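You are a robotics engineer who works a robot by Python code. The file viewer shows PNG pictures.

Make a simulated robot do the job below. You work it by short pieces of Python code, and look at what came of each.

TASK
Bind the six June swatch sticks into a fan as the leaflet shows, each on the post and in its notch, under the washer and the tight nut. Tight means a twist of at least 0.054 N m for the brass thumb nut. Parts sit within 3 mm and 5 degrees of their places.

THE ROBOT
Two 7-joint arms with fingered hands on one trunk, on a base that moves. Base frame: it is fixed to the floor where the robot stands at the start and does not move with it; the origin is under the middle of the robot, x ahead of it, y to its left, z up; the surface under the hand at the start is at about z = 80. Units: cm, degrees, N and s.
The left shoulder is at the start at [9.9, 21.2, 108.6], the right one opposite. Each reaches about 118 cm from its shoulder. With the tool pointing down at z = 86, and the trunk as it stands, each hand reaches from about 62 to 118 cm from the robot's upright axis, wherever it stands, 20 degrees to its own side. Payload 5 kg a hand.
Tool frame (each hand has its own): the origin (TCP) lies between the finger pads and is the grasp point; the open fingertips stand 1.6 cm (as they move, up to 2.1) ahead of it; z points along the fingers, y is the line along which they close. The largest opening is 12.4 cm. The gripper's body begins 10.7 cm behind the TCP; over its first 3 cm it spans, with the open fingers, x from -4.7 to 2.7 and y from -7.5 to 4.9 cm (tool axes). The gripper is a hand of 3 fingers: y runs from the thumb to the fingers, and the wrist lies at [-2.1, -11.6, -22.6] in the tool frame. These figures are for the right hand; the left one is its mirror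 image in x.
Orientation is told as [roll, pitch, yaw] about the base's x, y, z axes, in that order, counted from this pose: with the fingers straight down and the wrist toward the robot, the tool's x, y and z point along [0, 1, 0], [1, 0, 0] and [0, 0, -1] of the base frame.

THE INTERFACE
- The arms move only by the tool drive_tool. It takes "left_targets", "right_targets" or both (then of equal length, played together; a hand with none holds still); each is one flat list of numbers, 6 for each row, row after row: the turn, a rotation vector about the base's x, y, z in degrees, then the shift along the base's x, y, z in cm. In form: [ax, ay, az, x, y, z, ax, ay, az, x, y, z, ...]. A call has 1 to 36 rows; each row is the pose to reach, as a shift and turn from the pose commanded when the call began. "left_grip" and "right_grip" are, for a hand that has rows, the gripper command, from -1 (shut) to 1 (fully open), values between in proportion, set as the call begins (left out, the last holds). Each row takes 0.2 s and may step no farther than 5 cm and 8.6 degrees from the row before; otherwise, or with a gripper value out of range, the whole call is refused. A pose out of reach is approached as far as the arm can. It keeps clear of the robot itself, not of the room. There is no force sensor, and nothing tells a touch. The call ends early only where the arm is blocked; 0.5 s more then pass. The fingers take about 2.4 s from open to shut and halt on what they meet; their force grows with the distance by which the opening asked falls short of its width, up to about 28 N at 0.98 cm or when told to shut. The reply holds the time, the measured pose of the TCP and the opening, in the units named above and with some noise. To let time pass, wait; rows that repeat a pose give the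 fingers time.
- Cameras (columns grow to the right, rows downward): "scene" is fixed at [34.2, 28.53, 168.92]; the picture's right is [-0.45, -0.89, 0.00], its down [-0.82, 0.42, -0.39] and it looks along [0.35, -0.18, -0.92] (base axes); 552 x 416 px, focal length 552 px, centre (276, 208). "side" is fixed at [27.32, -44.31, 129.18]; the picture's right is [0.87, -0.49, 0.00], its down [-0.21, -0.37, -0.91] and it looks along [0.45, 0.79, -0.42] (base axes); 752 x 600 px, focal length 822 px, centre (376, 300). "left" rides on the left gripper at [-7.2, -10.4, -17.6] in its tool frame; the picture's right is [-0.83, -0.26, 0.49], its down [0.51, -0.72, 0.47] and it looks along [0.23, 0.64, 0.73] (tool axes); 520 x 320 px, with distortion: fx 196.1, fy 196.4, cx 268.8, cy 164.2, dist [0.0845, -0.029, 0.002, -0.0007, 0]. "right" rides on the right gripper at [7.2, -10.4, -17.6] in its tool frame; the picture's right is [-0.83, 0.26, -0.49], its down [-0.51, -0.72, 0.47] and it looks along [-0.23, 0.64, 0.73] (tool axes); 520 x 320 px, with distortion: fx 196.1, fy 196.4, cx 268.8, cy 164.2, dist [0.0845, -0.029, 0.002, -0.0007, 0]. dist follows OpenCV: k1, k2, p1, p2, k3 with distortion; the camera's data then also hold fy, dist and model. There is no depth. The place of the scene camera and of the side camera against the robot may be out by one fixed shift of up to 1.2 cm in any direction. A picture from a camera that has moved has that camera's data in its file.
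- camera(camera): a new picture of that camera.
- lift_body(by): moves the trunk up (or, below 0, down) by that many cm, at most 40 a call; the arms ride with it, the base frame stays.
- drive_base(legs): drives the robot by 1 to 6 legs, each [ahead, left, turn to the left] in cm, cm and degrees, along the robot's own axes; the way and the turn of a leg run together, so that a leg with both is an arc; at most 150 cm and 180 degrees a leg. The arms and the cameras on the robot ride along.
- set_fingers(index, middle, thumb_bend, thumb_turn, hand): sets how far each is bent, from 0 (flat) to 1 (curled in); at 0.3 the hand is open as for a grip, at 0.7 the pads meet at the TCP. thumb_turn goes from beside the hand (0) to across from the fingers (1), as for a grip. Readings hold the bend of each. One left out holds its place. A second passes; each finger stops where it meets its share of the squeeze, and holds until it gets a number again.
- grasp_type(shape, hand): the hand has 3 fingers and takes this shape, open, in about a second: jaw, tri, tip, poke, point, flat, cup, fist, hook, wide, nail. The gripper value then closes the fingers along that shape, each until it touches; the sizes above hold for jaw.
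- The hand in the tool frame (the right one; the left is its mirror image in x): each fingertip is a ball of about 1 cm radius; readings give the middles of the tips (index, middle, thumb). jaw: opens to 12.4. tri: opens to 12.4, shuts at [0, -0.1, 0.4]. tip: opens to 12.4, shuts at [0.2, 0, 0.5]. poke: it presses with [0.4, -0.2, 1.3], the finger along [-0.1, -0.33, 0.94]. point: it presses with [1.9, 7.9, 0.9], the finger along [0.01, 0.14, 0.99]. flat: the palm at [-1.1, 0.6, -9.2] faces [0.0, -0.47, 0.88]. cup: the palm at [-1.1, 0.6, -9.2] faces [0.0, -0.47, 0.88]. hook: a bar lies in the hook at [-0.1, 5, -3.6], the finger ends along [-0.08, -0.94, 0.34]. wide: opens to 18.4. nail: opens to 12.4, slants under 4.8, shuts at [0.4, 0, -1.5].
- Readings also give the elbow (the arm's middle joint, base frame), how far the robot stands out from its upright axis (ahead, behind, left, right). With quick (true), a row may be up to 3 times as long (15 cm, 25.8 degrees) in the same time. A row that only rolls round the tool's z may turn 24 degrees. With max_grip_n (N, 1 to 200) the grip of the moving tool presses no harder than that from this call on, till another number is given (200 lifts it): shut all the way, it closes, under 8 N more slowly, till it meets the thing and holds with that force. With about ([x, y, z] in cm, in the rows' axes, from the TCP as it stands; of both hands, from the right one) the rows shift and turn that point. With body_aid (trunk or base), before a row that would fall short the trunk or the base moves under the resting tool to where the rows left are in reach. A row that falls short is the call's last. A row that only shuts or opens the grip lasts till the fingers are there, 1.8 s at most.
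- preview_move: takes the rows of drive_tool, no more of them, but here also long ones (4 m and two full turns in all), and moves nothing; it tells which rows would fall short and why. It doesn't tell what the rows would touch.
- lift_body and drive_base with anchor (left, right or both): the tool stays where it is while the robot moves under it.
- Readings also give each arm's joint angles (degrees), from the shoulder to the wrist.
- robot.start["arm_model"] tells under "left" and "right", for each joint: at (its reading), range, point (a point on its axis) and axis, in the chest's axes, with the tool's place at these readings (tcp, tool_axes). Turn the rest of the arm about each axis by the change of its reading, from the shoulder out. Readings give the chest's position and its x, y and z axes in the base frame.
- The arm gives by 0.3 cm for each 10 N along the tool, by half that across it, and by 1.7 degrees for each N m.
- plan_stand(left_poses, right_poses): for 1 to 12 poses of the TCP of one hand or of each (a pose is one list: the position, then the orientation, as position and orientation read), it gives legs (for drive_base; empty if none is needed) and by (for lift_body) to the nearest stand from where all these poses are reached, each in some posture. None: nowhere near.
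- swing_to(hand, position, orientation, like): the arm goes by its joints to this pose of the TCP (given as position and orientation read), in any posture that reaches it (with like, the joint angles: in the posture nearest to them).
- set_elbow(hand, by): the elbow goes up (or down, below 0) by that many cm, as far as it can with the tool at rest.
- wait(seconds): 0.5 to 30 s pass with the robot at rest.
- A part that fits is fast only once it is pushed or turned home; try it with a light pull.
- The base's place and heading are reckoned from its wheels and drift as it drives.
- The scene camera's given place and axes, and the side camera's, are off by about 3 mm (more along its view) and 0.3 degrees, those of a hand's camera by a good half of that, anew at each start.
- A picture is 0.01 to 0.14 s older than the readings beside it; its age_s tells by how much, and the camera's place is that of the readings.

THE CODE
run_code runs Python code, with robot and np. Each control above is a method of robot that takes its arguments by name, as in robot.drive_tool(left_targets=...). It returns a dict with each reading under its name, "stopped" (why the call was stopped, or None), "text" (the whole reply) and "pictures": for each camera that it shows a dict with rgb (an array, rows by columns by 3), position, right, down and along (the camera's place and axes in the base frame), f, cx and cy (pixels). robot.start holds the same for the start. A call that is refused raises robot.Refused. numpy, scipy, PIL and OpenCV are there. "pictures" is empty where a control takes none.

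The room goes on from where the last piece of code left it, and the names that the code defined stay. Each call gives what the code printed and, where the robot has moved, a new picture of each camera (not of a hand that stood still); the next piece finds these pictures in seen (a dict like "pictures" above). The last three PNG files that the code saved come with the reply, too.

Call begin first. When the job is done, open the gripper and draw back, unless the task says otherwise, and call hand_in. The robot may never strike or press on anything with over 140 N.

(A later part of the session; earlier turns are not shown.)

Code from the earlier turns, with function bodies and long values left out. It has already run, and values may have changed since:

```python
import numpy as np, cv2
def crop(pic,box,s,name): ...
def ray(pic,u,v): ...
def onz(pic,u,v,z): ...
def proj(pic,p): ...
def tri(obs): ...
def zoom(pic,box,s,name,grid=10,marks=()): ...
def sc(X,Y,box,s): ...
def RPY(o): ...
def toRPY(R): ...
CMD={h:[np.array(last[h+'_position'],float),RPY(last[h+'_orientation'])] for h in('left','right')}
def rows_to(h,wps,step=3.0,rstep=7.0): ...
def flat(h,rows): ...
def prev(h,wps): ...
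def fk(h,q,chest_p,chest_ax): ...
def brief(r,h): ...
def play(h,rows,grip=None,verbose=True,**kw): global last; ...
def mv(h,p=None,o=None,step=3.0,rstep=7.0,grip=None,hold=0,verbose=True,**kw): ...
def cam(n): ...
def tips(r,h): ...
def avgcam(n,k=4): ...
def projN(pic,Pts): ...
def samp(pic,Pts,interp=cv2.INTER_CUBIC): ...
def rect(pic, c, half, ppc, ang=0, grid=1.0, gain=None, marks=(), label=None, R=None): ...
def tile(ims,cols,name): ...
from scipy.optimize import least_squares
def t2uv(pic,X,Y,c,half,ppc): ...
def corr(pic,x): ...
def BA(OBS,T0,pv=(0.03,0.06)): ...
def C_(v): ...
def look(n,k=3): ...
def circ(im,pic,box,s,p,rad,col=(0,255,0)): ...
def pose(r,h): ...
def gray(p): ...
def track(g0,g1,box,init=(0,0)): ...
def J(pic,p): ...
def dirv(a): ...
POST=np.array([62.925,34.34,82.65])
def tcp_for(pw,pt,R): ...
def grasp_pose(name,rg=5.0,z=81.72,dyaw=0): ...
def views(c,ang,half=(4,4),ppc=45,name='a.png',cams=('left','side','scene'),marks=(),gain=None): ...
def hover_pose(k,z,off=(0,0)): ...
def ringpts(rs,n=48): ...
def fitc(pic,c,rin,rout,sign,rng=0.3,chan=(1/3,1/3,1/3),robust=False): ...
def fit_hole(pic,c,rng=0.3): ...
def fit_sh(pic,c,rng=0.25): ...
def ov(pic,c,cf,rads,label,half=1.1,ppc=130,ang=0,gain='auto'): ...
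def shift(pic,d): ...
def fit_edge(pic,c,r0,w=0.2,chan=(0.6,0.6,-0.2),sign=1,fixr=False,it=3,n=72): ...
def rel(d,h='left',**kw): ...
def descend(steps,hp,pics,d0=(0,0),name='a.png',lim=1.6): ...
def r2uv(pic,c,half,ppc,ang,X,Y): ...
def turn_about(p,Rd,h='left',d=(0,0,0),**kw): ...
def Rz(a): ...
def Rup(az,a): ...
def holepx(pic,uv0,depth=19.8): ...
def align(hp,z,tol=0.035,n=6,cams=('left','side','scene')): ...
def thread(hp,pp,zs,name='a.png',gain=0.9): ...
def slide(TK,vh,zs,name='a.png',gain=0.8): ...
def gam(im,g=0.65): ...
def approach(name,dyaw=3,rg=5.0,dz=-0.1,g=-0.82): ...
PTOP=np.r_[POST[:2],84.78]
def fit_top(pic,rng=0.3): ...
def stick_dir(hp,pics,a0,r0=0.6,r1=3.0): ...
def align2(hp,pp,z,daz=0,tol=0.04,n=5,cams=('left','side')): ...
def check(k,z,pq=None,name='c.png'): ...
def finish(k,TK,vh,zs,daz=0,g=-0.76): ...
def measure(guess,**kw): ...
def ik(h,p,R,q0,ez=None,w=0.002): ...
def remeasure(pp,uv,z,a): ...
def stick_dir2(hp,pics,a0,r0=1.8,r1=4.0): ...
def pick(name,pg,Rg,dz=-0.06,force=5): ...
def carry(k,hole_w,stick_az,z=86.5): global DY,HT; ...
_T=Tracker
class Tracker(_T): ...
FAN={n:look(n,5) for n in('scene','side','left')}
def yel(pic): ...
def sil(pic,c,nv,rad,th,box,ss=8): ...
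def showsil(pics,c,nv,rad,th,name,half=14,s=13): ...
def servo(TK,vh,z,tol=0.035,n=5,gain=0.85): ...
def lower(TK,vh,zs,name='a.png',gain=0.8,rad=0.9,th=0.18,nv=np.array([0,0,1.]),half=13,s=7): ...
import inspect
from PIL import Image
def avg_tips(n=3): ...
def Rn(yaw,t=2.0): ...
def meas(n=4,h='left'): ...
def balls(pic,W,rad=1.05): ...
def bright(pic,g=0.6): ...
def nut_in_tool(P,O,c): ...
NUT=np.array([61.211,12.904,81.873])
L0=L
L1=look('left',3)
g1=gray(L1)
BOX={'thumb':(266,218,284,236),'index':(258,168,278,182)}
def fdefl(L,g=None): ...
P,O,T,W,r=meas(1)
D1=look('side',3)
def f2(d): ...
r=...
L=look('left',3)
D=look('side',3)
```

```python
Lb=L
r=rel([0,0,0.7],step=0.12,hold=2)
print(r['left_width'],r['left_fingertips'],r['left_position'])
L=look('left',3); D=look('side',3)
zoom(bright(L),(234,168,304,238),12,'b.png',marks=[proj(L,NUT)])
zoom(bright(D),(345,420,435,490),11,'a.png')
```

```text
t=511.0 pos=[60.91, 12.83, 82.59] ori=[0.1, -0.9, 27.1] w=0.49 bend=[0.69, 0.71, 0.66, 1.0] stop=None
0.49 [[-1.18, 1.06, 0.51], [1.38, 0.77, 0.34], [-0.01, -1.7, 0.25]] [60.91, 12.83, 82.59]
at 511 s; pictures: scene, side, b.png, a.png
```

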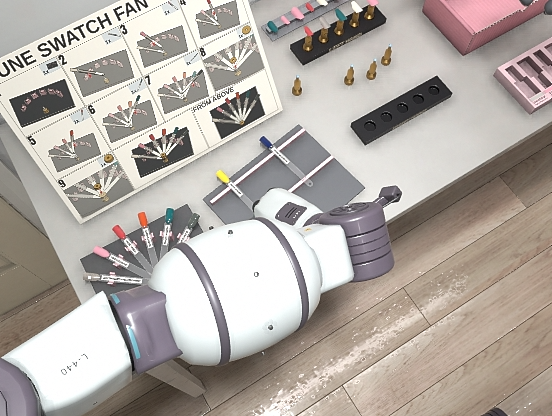

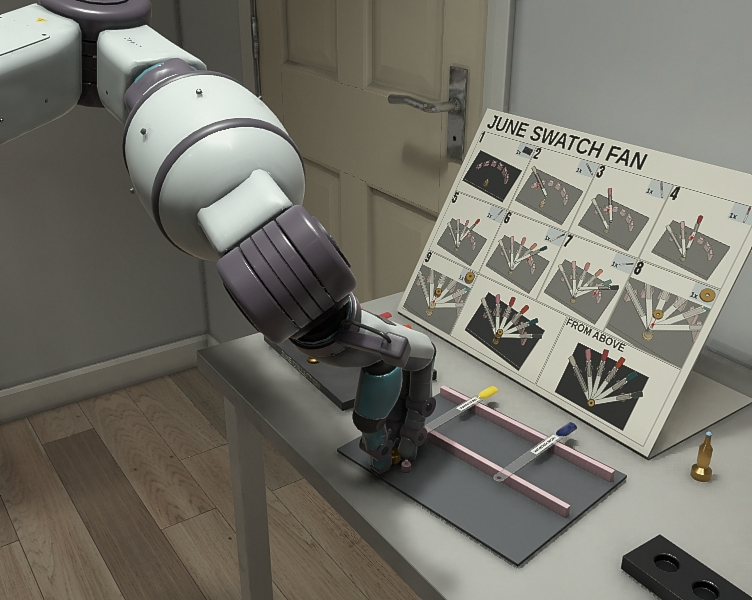

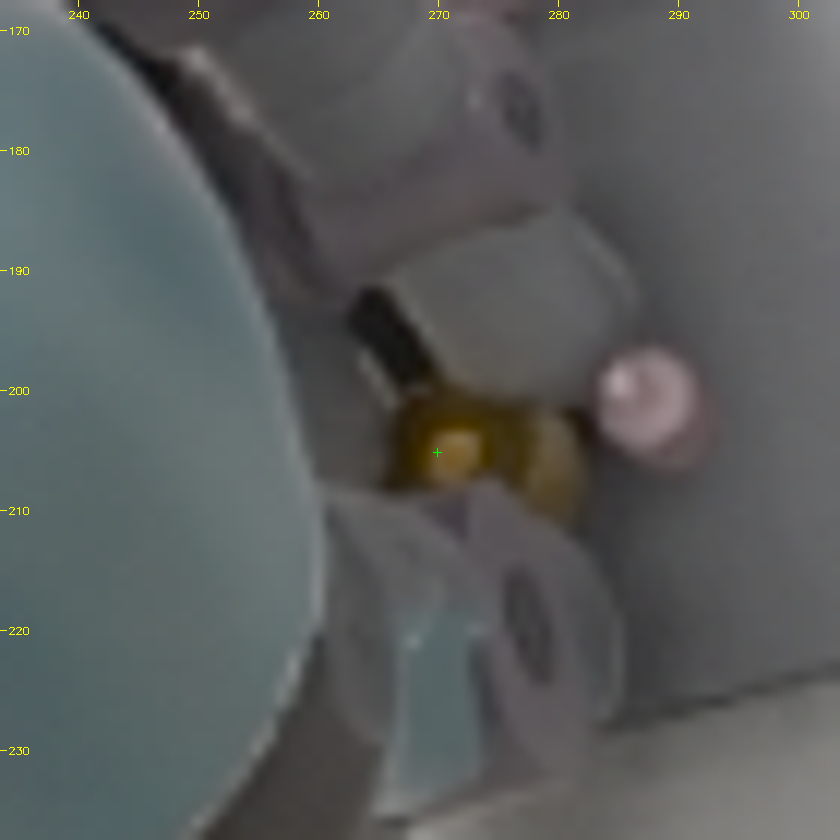

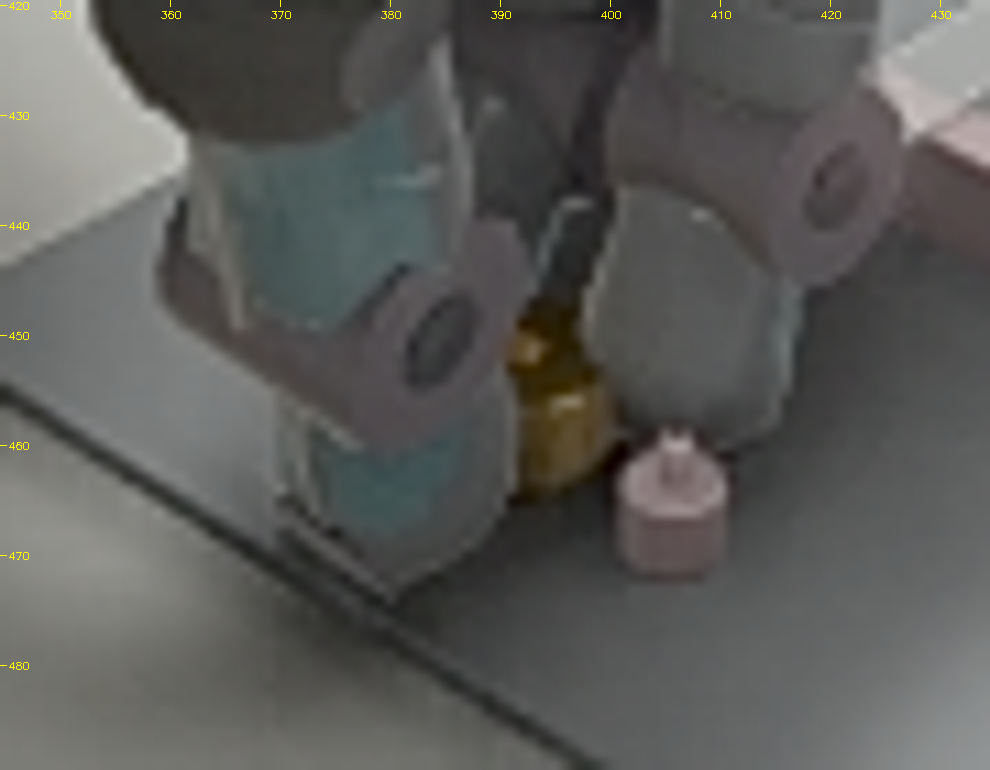

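```python
r=rel([0,0,1.0],step=0.25)
r=rel([-0.5,2.0,1.2],step=0.4)
pc=CMD['left'][0].copy()
r=turn_about(pc,Rz(-55),rstep=4,hold=2)
print(r['left_width'],r['left_fingertips'],r['left_position'])
P,O,T,W,r=meas(1)
L=look('left',4); D=look('side',5)
zoom(bright(L),(244,175,300,231),14,'b.png')
u=proj(D,P)
zoom(bright(D,0.7),(int(u[0])-35,int(u[1])-25,int(u[0])+35,int(u[1])+30),15,'a.png',marks=[proj(D,w) for w in W])
```

```text
t=512.2 pos=[60.95, 12.79, 83.65] ori=[-0.1, -1.0, 26.9] w=0.49 bend=[0.69, 0.71, 0.66, 1.0] stop=None
t=513.7 pos=[60.32, 14.8, 84.9] ori=[-0.1, -1.0, 26.9] w=0.47 bend=[0.69, 0.7, 0.66, 1.0] stop=None
t=516.9 pos=[60.36, 14.83, 84.93] ori=[0.3, -0.8, -28.2] w=0.46 bend=[0.69, 0.71, 0.66, 1.0] stop=None
0.46 [[-1.31, 1.06, 0.51], [1.34, 0.82, 0.47], [0.04, -1.73, 0.26]] [60.36, 14.83, 84.93]
at 517 s; pictures: scene, left, side, b.png, a.png
```

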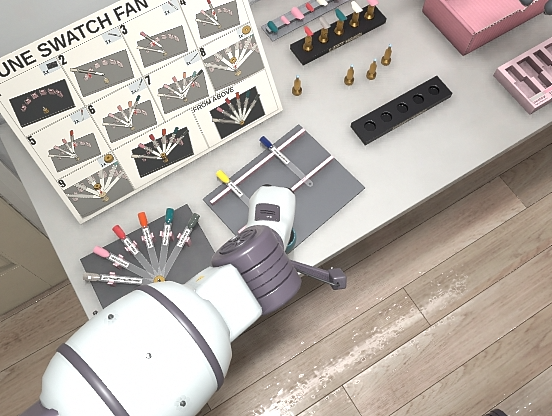

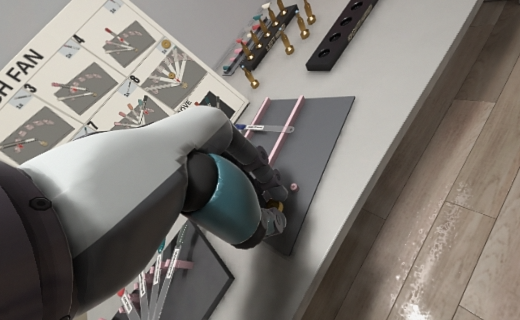

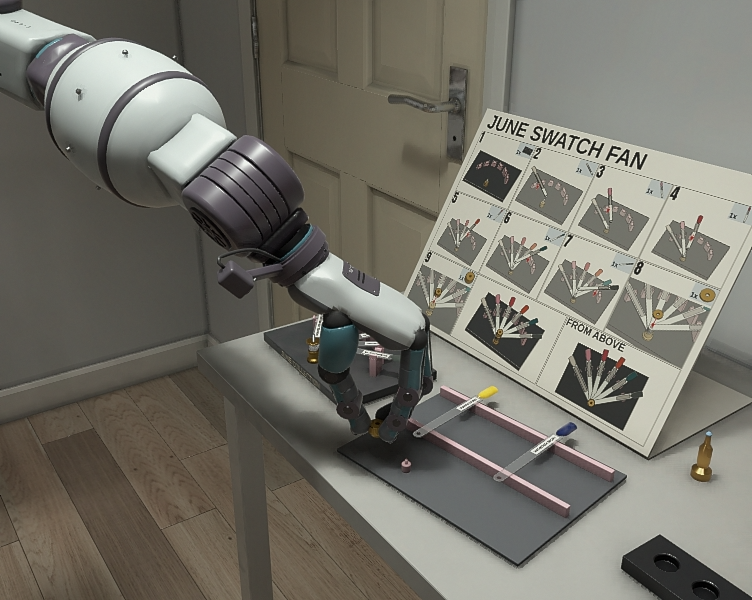

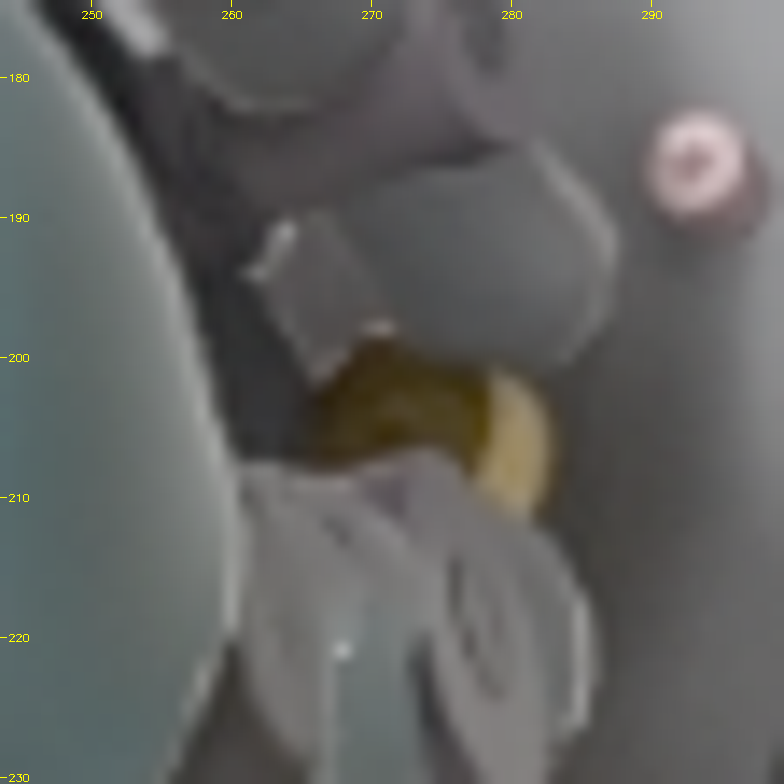

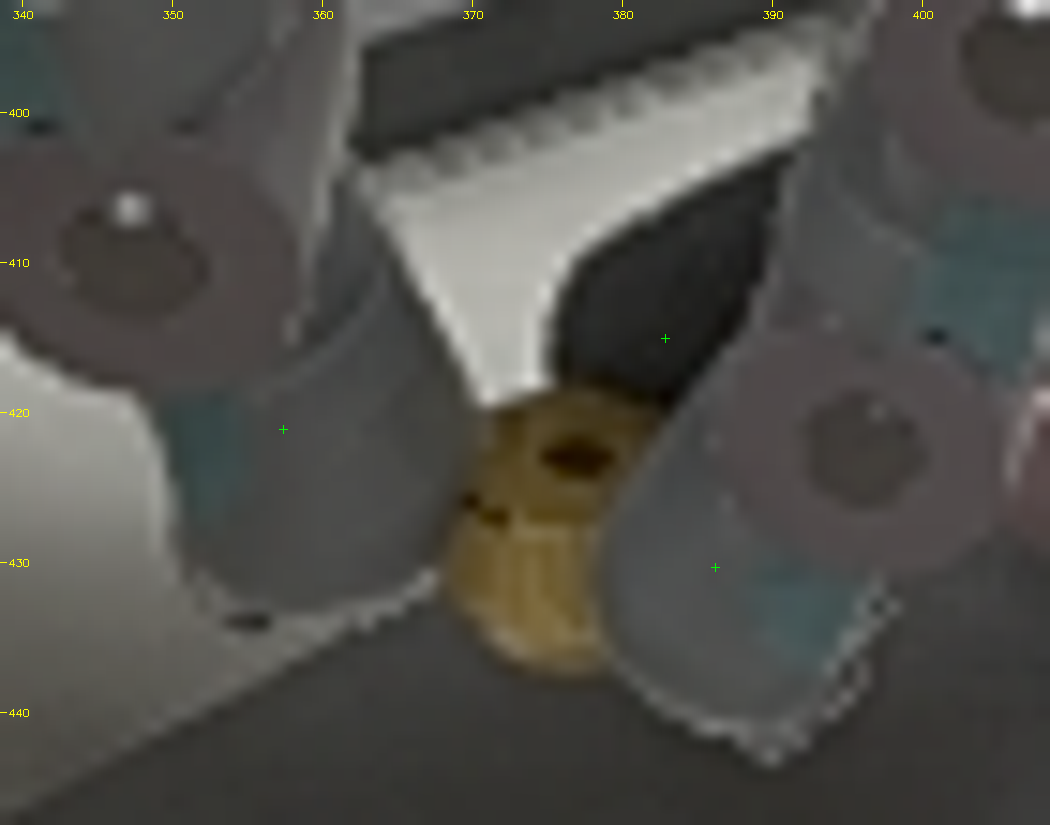

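```python
pc=CMD['left'][0].copy()
r=turn_about(pc,Rz(18),rstep=4,hold=2)
La=look('left',4); Da=look('side',5)
robot.wait(seconds=10)
Lb=look('left',4); Db=look('side',5); r=robot.wait(seconds=0.5)
print(r['left_width'],r['left_fingertips'],r['left_position'])
P=np.array(r['left_position']); u=proj(Db,P-[0,0,1.1]); print(u)
bx=(int(u[0])-8,int(u[1])-10,int(u[0])+10,int(u[1])+12)
print('creep side',track(gray(Da),gray(Db),bx),'left',track(gray(La),gray(Lb),(268,199,284,209)),'thumb',track(gray(La),gray(Lb),BOX['thumb']))
zoom(bright(Db,0.7),(int(u[0])-22,int(u[1])-20,int(u[0])+22,int(u[1])+20),22,'a.png',grid=5)
zoom(bright(Lb),(255,188,295,220),22,'b.png',grid=5)
```

```text
t=518.8 pos=[60.36, 14.83, 84.91] ori=[0.0, -0.9, -10.0] w=0.44 bend=[0.68, 0.71, 0.66, 1.0] stop=None
0.48 [[-1.29, 0.91, 0.51], [1.34, 0.82, 0.47], [0.21, -1.74, 0.25]] [60.36, 14.85, 84.91]
[374.823 428.21 ]
creep side [-0.658  0.267] left [-0.119  0.709] thumb [-0.162  0.768]
at 529 s; pictures: scene, left, side, a.png, b.png
```

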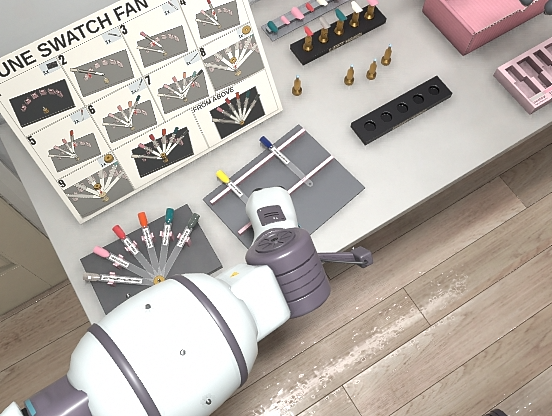

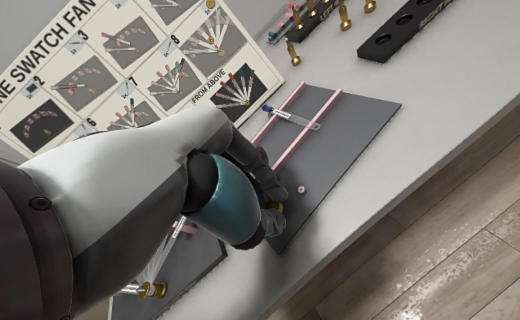

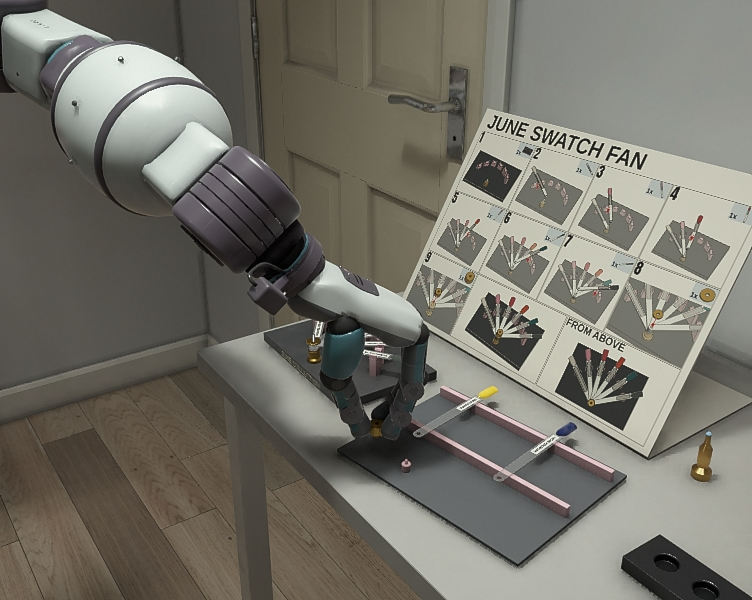

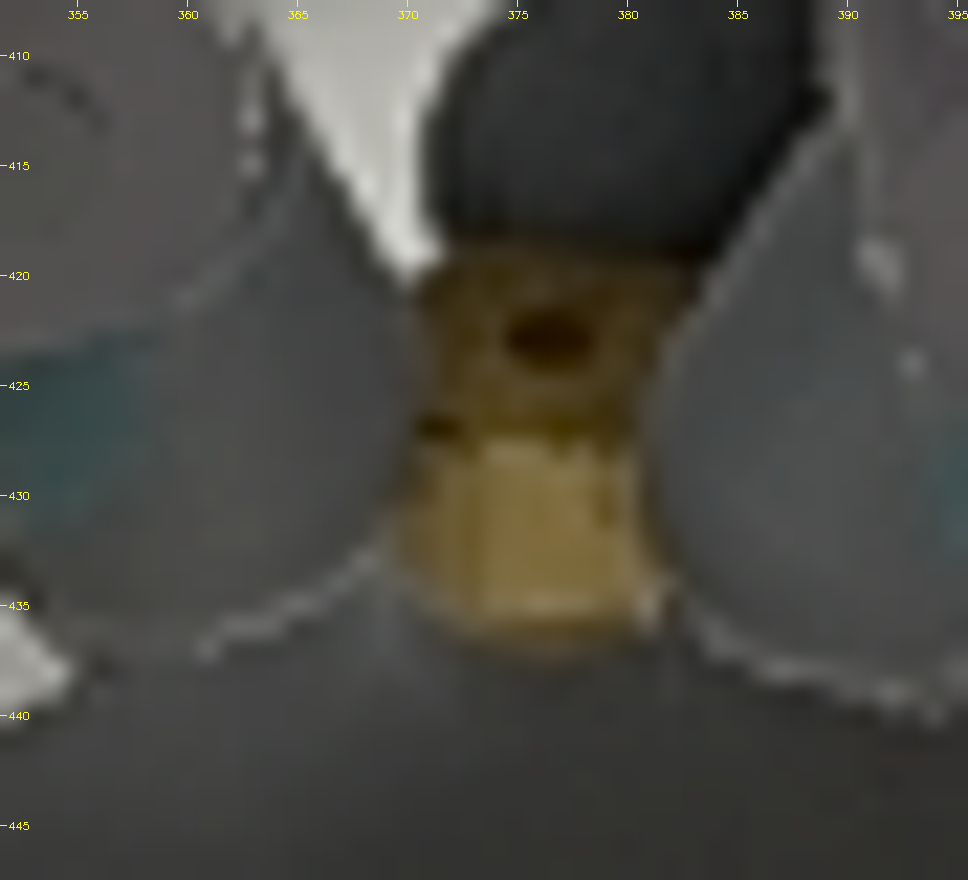

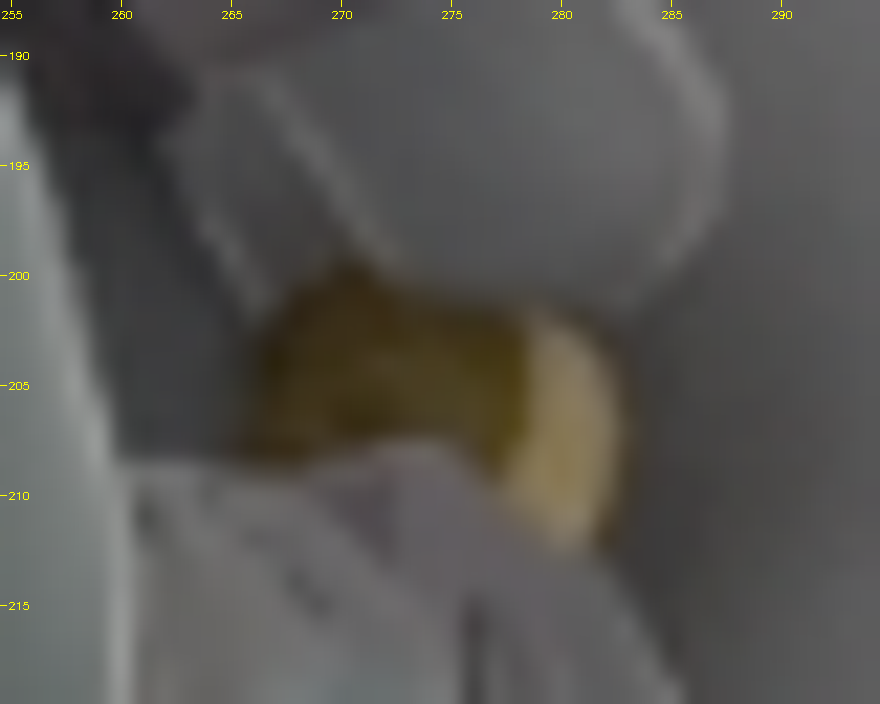

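```python
from scipy.ndimage import gaussian_filter, map_coordinates
from scipy.optimize import minimize
def axes_of(nv):
    nv=np.array(nv,float); nv/=np.linalg.norm(nv); a=np.cross([0,1,0],nv); a/=np.linalg.norm(a); return a,np.cross(nv,a),nv
import cv2
def nut_labels(pic,c,nv,box,G,ss=8):
    R,Hb,rc,Ht,ch,rh=G
    a,b,n=axes_of(nv); t=np.linspace(0,2*np.pi,64,endpoint=False)
    def ring(r,h): 
        q=projN(pic,c-h*n+r*(np.cos(t)[:,None]*a+np.sin(t)[:,None]*b)); return ((q-np.array(box[:2])+0.5)*ss-0.5)
    W,H=(box[2]-box[0])*ss,(box[3]-box[1])*ss
    lab=np.zeros((H,W),np.uint8)
    def fill(pts,v): cv2.fillConvexPoly(lab,cv2.convexHull(np.round(pts*16).astype(np.int32)),v,shift=4)
    fill(np.vstack([ring(rc,Ht),ring(rc,Hb)]),5)
    fill(np.vstack([ring(R,Hb),ring(R,ch)]),4)
    fill(np.vstack([ring(R,ch),ring(R-ch,0)]),3)
    fill(ring(R-ch,0),1); fill(ring(rh,0),2)
    return lab
def nut_cost(pic,c,nv,box,G,mask,sig=0.55,ret=False,ss=8,wc=2.0):
    lab=nut_labels(pic,c,nv,box,G,ss); H,W=box[3]-box[1],box[2]-box[0]
    A=[gaussian_filter((lab==k).astype(float),sig*ss).reshape(H,ss,W,ss).mean((1,3)) for k in range(6)]
    yy,xx=np.mgrid[:H,:W]; xx=(xx-W/2)/W*2; yy=(yy-H/2)/H*2
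    up=A[0]*(yy<0); dn=A[0]*(yy>=0)
    cols=[up,up*xx,dn,dn*xx,A[1],A[1]*xx,A[2],A[3],A[3]*xx,A[3]*xx**2,A[4],A[4]*xx,A[4]*xx**2,A[5]]
    X=np.stack([q[mask] for q in cols],1)
    im=np.asarray(pic['rgb'],float)[box[1]:box[3],box[0]:box[2]]
    Y=im[mask]
    co=np.linalg.solve(X.T@X+1e-3*np.eye(X.shape[1]),X.T@Y); res=Y-X@co
    if ret:
        full=np.stack([q.ravel() for q in cols],1)@co; full=full.reshape(H,W,3); full[~mask]=im[~mask]*0.3
        return im,full
    return np.mean(res**2)
F=FAN['side']; box=(378,445,401,471); mask=np.ones((26,23),bool); mask[:, :1]=0; mask[12:,20:]=0
c0=np.array([60.87,12.76,81.87]); rt=np.array(F['right']); 
def f(x): return nut_cost(F,c0+x[0]*rt+[0,0,x[1]],[0,0,1],box,x[2:8],mask)
x0=np.array([0,0,0.93,0.95,0.6,1.35,0.06,0.24])
o=minimize(f,x0,method='Nelder-Mead',options=dict(maxfev=900,initial_simplex=np.vstack([x0,x0+0.05*np.eye(8)])))
print(o.x.round(3),o.fun); GN=o.x[2:8]
im,fu=nut_cost(F,c0+o.x[0]*rt+[0,0,o.x[1]],[0,0,1],box,GN,mask,ret=True)
Image.fromarray(np.clip(np.hstack([im,fu])*1.5,0,255).astype(np.uint8)).resize((46*20,26*20),Image.BICUBIC).save('a.png')
```

```text
[-0.001 -0.003  0.881  0.863  0.78   1.272  0.063  0.191] 58.69891891945649
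at 529 s; pictures: a.png
```

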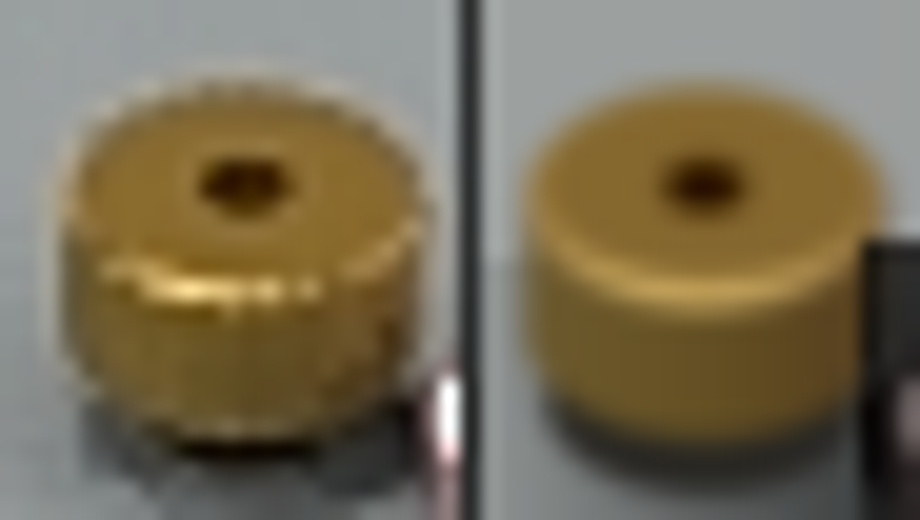

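```python
GN=np.array([0.89,0.88,0.47,1.35,0.06,0.2])
def fit_nut(pic,c0,mask,box,free_tilt=True,G=GN):
    rt=np.array(pic['right']); fw=np.cross([0,0,1],rt)
    def cn(x): return c0+x[0]*rt+np.array([0,0,x[1]]), np.array([0,0,1.])+np.radians(x[2]*40)*rt+np.radians(x[3]*40)*fw
    f=lambda x: nut_cost(pic,*cn(x),box,G,mask)
    x0=np.zeros(4)
    o=minimize(f,x0,method='Nelder-Mead',options=dict(maxfev=400,initial_simplex=np.vstack([x0,x0+0.06*np.eye(4)])))
    c,n=cn(o.x); im,fu=nut_cost(pic,c,n,box,G,mask,ret=True)
    return c,n/np.linalg.norm(n),o.x[2:]*40,o.fun,np.hstack([im,fu])
box=(378,445,401,471); mask=np.zeros((26,23),bool); mask[:,7:17]=1
c,n,t,fv,im1=fit_nut(F,c0,mask,box); print('mat',c,t,fv)
box=(365,415,388,441); mask=np.zeros((26,23),bool); mask[5:,7:16]=1; mask[19:,3:17]=1; mask[15:19,6:16]=1
for Dx in (Db,Da):
    cc=onz(Dx,376.4+(0.6 if Dx is Da else 0),423.0,84.5)
    c,n,t,fv,im2=fit_nut(Dx,cc,mask,box); print('held',c,t,fv)
Image.fromarray(np.clip(np.vstack([im1*1.5,im2*2.5]),0,255).astype(np.uint8)).resize((46*16,52*16),Image.BICUBIC).save('a.png')
```

```text
mat [60.864 12.763 81.867] [-0.619  0.928] 49.9964174090054
held [60.473 14.652 84.465] [-1.254  2.19 ] 43.40592953138895
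held [60.546 14.611 84.504] [-1.193  0.542] 39.30034308392676
at 529 s; pictures: a.png
```

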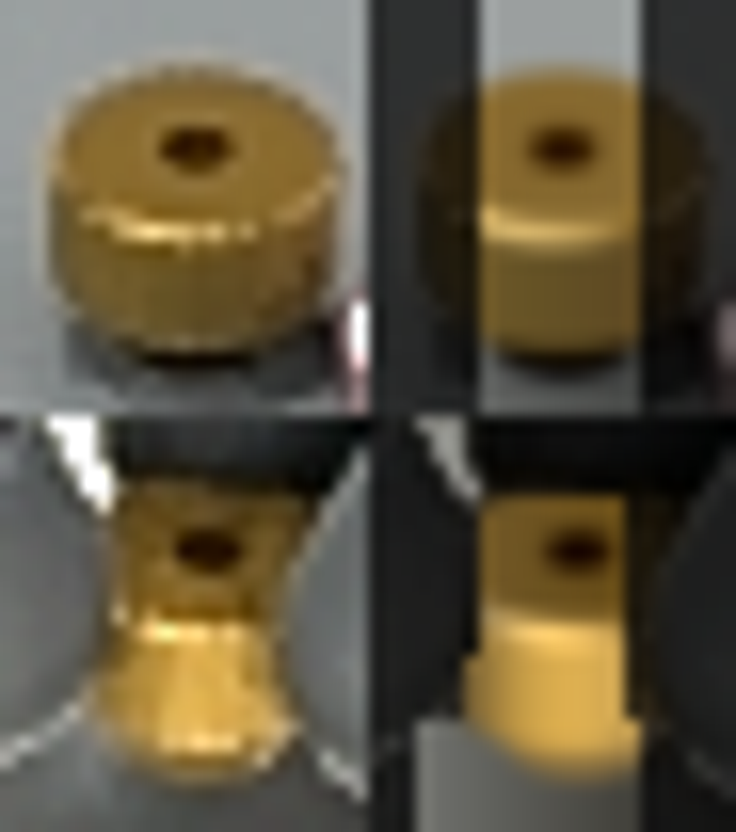

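```python
import linecache
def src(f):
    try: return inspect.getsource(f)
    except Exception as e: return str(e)
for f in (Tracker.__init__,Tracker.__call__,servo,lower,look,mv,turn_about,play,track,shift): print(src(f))
print(POST,PTOP)
```

```text
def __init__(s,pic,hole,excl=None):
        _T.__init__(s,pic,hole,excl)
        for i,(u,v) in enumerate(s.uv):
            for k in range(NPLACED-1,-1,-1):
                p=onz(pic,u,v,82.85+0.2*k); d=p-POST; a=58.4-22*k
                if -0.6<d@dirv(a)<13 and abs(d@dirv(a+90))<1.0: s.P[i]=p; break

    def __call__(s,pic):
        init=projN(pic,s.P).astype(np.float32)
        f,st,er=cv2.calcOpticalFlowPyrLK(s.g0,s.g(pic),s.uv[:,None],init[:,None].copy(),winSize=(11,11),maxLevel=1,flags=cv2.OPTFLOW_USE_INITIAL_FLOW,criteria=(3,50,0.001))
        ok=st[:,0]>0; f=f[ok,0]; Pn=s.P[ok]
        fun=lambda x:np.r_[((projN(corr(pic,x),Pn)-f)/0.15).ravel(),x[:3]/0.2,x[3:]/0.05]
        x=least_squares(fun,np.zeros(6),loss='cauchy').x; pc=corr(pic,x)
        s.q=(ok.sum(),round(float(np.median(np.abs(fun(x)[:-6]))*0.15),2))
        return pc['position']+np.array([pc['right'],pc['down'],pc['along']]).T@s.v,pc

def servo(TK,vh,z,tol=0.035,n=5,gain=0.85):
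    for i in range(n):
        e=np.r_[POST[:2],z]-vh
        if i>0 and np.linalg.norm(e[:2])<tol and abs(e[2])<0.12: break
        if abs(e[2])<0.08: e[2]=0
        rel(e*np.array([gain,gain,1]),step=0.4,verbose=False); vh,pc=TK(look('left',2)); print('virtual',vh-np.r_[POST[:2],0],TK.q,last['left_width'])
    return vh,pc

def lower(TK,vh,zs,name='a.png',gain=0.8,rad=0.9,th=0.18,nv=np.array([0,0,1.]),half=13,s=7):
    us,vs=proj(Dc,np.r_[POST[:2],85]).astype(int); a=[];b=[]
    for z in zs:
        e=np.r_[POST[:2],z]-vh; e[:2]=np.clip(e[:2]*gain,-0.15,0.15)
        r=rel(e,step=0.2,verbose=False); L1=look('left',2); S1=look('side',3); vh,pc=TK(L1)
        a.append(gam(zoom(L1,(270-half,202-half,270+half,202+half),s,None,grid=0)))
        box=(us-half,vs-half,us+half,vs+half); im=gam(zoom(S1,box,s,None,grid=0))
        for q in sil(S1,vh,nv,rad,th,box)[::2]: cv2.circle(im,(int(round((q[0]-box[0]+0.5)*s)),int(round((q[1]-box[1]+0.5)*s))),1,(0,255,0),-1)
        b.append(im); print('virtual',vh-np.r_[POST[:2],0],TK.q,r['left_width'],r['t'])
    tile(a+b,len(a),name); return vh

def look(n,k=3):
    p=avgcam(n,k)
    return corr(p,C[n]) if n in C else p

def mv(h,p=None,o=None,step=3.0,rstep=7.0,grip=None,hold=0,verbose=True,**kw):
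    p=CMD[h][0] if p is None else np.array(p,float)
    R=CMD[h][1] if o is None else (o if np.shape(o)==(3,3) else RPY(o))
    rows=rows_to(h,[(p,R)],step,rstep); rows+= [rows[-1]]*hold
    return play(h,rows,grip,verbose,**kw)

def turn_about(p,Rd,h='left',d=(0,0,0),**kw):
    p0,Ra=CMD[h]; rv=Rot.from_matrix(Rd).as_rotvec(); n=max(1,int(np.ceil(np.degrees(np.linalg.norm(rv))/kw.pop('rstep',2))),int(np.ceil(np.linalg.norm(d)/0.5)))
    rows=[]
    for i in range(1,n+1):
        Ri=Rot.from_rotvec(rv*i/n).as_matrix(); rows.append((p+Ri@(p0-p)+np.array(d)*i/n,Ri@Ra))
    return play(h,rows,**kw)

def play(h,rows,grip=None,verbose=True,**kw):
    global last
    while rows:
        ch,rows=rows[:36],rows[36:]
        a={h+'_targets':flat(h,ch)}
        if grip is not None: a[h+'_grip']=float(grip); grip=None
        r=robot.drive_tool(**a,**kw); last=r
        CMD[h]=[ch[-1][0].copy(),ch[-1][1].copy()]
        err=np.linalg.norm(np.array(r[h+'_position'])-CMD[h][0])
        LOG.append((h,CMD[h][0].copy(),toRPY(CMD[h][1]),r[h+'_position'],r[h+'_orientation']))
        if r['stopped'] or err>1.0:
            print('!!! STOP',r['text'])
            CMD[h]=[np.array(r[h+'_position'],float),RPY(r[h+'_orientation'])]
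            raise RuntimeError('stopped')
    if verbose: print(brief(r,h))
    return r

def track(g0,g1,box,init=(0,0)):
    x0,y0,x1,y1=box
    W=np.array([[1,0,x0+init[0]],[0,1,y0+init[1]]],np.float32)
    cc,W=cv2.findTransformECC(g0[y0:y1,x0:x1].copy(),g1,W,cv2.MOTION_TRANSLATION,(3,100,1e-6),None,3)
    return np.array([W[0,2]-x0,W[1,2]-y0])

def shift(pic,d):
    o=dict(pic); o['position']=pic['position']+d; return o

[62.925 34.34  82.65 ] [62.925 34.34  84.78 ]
at 529 s; pictures: none, as the robot has not moved
```

```python
Rc=CMD['left'][1].copy()
rel([0,0,4],step=1.0,verbose=False)
R1=Rz(-6)@Rc
mv('left',np.r_[POST[:2],89.5]+1.8*dirv(74),R1,step=1.5)
r=mv('left',np.r_[POST[:2],87.3]+1.8*dirv(74),R1,step=0.6,hold=2)
print(r['left_fingertips'],r['left_joint angles'])
L=look('left',5); D=look('side',5); S=look('scene',3)
zoom(bright(L),(255,185,311,231),18,'b.png',grid=5,marks=[proj(L,PTOP),proj(L,[POST[0],POST[1],84.04])])
u=proj(D,PTOP)
zoom(bright(D,0.7),(int(u[0])-24,int(u[1])-36,int(u[0])+24,int(u[1])+14),19,'a.png',grid=5,marks=[u])
```

```text
t=534.1 pos=[63.4, 36.17, 89.61] ori=[-0.2, -1.1, -15.7] w=0.47 bend=[0.7, 0.71, 0.66, 1.0] stop=None
t=535.3 pos=[63.42, 36.01, 87.29] ori=[0.1, -1.0, -16.2] w=0.47 bend=[0.7, 0.71, 0.66, 1.0] stop=None
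[[-1.29, 0.91, 0.51], [1.2, 0.75, 0.39], [0.05, -1.85, 0.33]] [-30.6, 96.4, 60.5, 126.7, 68.9, -51.4, 34.3]
at 535 s; pictures: scene, left, side, b.png, a.png
```

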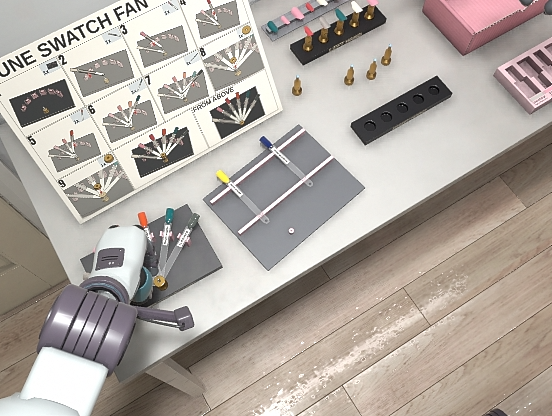

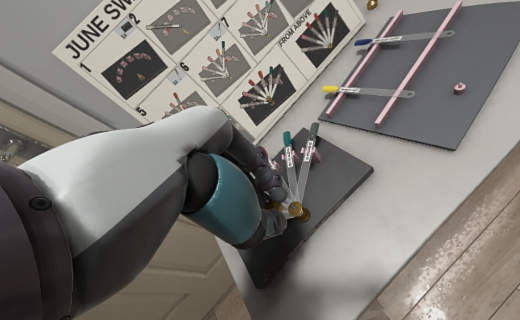

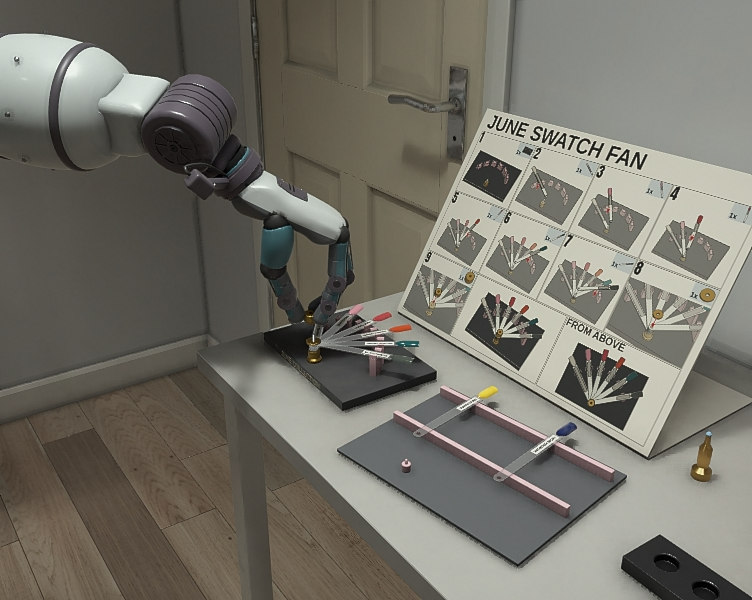

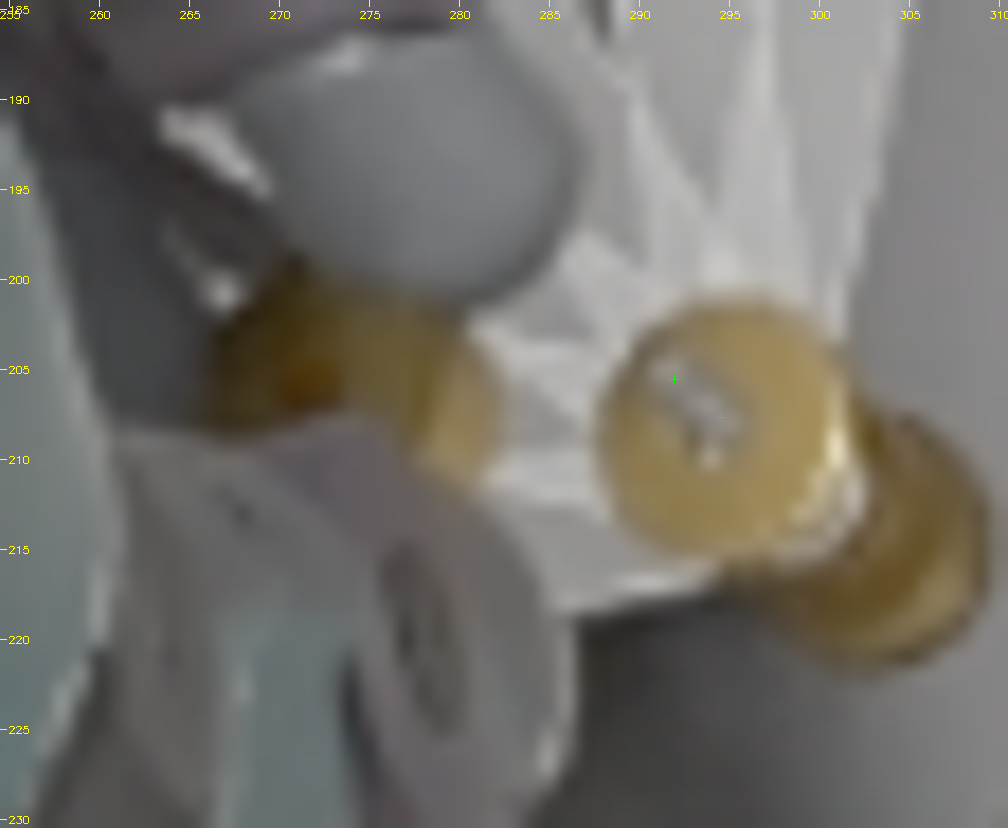

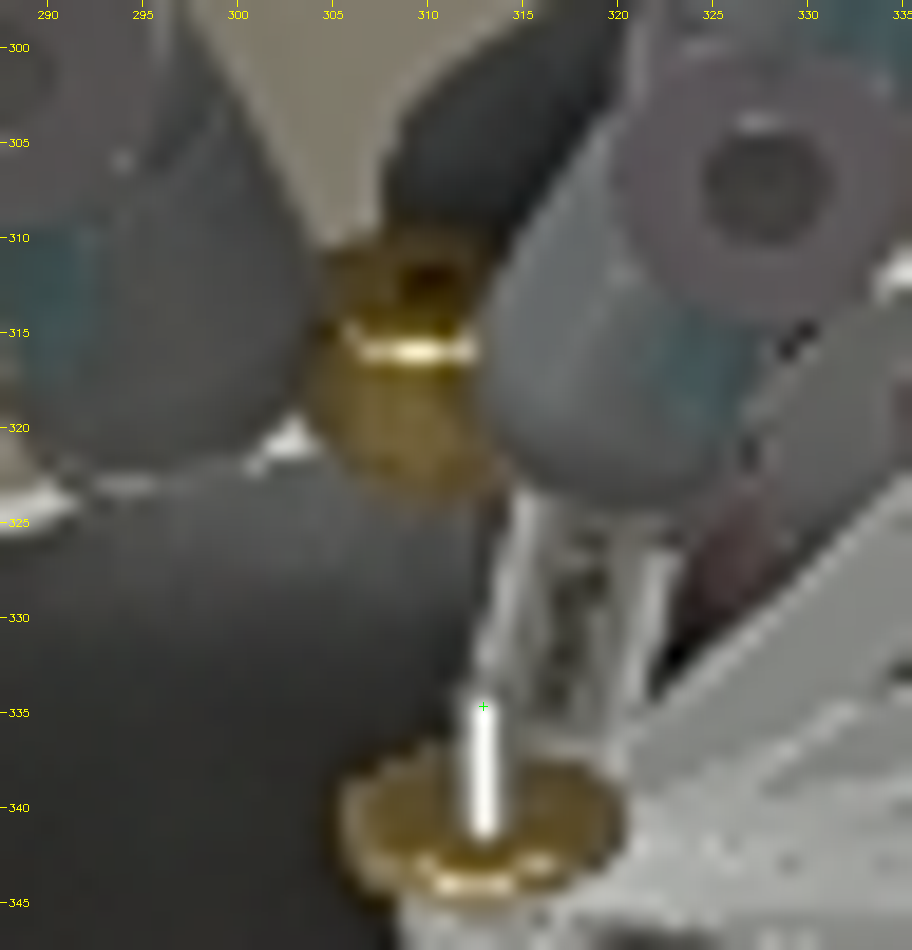

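```python
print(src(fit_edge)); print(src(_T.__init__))
WC=np.array([POST[0],POST[1],84.0])
for nm,pic in (('left',L),('scene',S),('FANscene',FAN['scene'])):
    try: print(nm,fit_edge(pic,WC,0.88,chan=(1,0,-1),sign=1),fit_edge(pic,WC,0.88,chan=(1,0,-1),sign=-1))
    except Exception as e: print(nm,e)
def darkblob(pic,u,v,rx=2.2,ry=2.2,ch=(0.2,0.7,0.1)):
    im=np.asarray(pic['rgb'],float)@np.array(ch); x0,y0=int(round(u))-3,int(round(v))-3
    sub=im[y0:y0+7,x0:x0+7]; yy,xx=np.mgrid[y0:y0+7,x0:x0+7]
    m=((xx-u)/3.2)**2+((yy-v)/ry/1.2)**2<=1
    f=lambda p:(p[2]+p[3]*(xx-u)+p[4]*(yy-v)-p[5]*np.exp(-((xx-p[0])/p[6])**2/2-((yy-p[1])/p[7])**2/2)-sub)[m]
    o=least_squares(f,[u,v,sub[m].mean(),0,0,15,1.2,1.0],bounds=([u-1.5,v-1.5,0,-20,-20,0,0.6,0.5],[u+1.5,v+1.5,255,20,20,200,1.6,1.6]))
    return o.x.round(2)
a=darkblob(L,271.5,205.7,ry=1.8); b=darkblob(D,309.9,312.2,ry=1.8); print(a,b)
X=tri([(L,a[0],a[1]),(D,b[0],b[1])]); print(X)
P=np.array(r['left_position']); print('in tool',nut_in_tool(P,r['left_orientation'],X[0]))
```

```text
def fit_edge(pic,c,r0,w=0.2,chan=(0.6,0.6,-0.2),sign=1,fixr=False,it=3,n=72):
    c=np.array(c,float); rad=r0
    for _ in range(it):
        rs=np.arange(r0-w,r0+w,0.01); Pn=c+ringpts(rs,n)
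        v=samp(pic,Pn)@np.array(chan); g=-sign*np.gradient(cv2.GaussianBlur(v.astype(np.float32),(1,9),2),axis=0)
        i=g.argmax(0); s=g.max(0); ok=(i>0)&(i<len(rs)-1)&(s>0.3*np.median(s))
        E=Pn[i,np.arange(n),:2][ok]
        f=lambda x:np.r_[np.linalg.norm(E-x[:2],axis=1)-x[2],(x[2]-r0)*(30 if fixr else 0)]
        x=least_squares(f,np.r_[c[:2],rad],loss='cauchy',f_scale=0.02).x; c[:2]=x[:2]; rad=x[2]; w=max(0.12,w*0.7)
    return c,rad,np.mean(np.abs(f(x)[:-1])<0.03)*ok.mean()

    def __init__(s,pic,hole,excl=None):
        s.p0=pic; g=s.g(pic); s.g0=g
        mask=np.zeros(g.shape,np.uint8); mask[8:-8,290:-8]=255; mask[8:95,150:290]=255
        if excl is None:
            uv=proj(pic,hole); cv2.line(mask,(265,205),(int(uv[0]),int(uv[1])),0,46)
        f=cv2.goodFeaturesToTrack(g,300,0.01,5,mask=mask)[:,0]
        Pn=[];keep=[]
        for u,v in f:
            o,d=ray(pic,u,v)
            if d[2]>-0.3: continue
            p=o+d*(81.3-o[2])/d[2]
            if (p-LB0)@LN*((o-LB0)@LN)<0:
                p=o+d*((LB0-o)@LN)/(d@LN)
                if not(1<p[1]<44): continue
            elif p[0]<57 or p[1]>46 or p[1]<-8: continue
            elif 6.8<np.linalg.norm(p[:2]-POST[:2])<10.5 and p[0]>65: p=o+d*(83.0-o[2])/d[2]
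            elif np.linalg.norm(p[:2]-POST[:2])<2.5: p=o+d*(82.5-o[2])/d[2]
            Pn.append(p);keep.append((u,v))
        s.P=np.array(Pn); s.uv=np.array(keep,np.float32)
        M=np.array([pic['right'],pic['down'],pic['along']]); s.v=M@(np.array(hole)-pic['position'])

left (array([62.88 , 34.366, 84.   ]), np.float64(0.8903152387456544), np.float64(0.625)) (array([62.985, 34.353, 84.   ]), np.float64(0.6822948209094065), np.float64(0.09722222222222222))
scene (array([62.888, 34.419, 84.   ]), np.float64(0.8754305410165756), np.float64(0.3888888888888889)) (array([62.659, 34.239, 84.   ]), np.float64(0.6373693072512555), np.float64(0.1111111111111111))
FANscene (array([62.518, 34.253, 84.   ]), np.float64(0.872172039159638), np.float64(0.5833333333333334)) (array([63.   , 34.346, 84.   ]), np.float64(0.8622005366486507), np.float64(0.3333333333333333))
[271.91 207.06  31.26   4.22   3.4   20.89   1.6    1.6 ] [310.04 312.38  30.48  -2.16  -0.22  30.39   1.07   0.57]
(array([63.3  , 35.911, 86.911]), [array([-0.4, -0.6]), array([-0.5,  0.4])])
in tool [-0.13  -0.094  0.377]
at 535 s; pictures: none, as the robot has not moved
```

```python
X=tri([(L,271.55,205.8),(D,310.0,312.25)]); print(X); NC=X[0]
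print('in tool',nut_in_tool(P,r['left_orientation'],NC))
def nut_marks(pic,c,nv=(0,0,1),G=GN,n=24):
    R,Hb,rc,Ht,ch,rh=G; a,b,nn=axes_of(nv); t=np.linspace(0,2*np.pi,n,endpoint=False)
    ring=lambda r,h: projN(pic,c-h*nn+r*(np.cos(t)[:,None]*a+np.sin(t)[:,None]*b))
    lo=np.vstack([ring(R,Hb),ring(rc,Ht),ring(R,ch)]); hull=cv2.convexHull(lo.astype(np.float32))[:,0]
    return list(ring(R-ch/2,ch/2))+list(hull)+list(ring(rh,0)[::3])
def ovl(pic,c,half,s,g=0.65,nv=(0,0,1),cen=None,draw=True):
    u=(proj(pic,np.array(c)-[0,0,0.6]) if cen is None else np.array(cen)).round().astype(int); box=(u[0]-half,u[1]-half,u[0]+half,u[1]+half)
    im=np.array(zoom(bright(pic,g),box,s,None,grid=0)).copy()
    if draw:
        for q in nut_marks(pic,np.array(c),nv): cv2.circle(im,(int(round((q[0]-box[0]+0.5)*s)),int(round((q[1]-box[1]+0.5)*s))),1,(0,255,0),-1)
    return im
tile([ovl(L,NC,14,18),ovl(D,NC,14,18)],2,'a.png')
```

```text
(array([63.319, 35.845, 86.995]), [array([-0.1, -0.1]), array([-0.1,  0.1])])
in tool [-0.187 -0.056  0.294]
at 535 s; pictures: a.png
```

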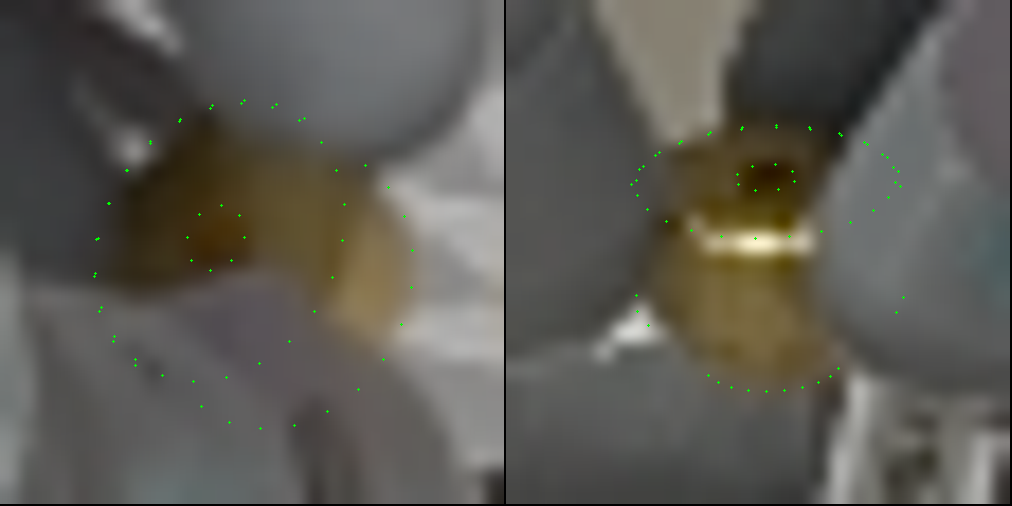

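```python
LN0=L; TK=Tracker(L,NC)
vh,pc=servo(TK,NC,86.7,n=6)
def nut_view(vh,name='a.png'):
    L=look('left',3); D=look('side',4); vh,pc=TK(L)
    dl=track(gray(LN0),gray(L),(266,212,284,234)); di=track(gray(LN0),gray(L),(258,172,282,198))
    u=proj(D,vh); b=darkblob(D,u[0],u[1],ry=1.8)
    print('virtual',(vh-np.r_[POST[:2],0]).round(3),'thumb',dl.round(2),'index',di.round(2),'side hole - virtual px',(b[:2]-u).round(2),'post u',proj(D,np.r_[POST[:2],vh[2]])[0].round(2),'hole u',b[0])
    ims=[ovl(pc,vh,14,18),ovl(D,vh,16,16,cen=proj(D,np.r_[POST[:2],85.4]))[:504,:504]]
    if name: tile(ims,2,name)
    return vh,ims
vh,_=nut_view(vh)
```

```text
virtual [ 0.103  0.211 86.697] (np.int64(198), 0.08) 0.47
virtual [ 0.009  0.084 86.709] (np.int64(199), 0.11) 0.49
virtual [-0.016  0.044 86.714] (np.int64(199), 0.1) 0.54
virtual [-0.043 -0.008 86.744] (np.int64(199), 0.09) 0.54
virtual [-0.038 -0.01  86.805] (np.int64(198), 0.11) 0.55
virtual [ 0.046 -0.051 86.699] (np.int64(198), 0.09) 0.59
virtual [ 0.047 -0.051 86.699] thumb [-0.56  0.25] index [-0.99 -0.2 ] side hole - virtual px [ 0.35 -0.28] post u 312.43 hole u 313.33
at 539 s; pictures: scene, left, side, a.png
```

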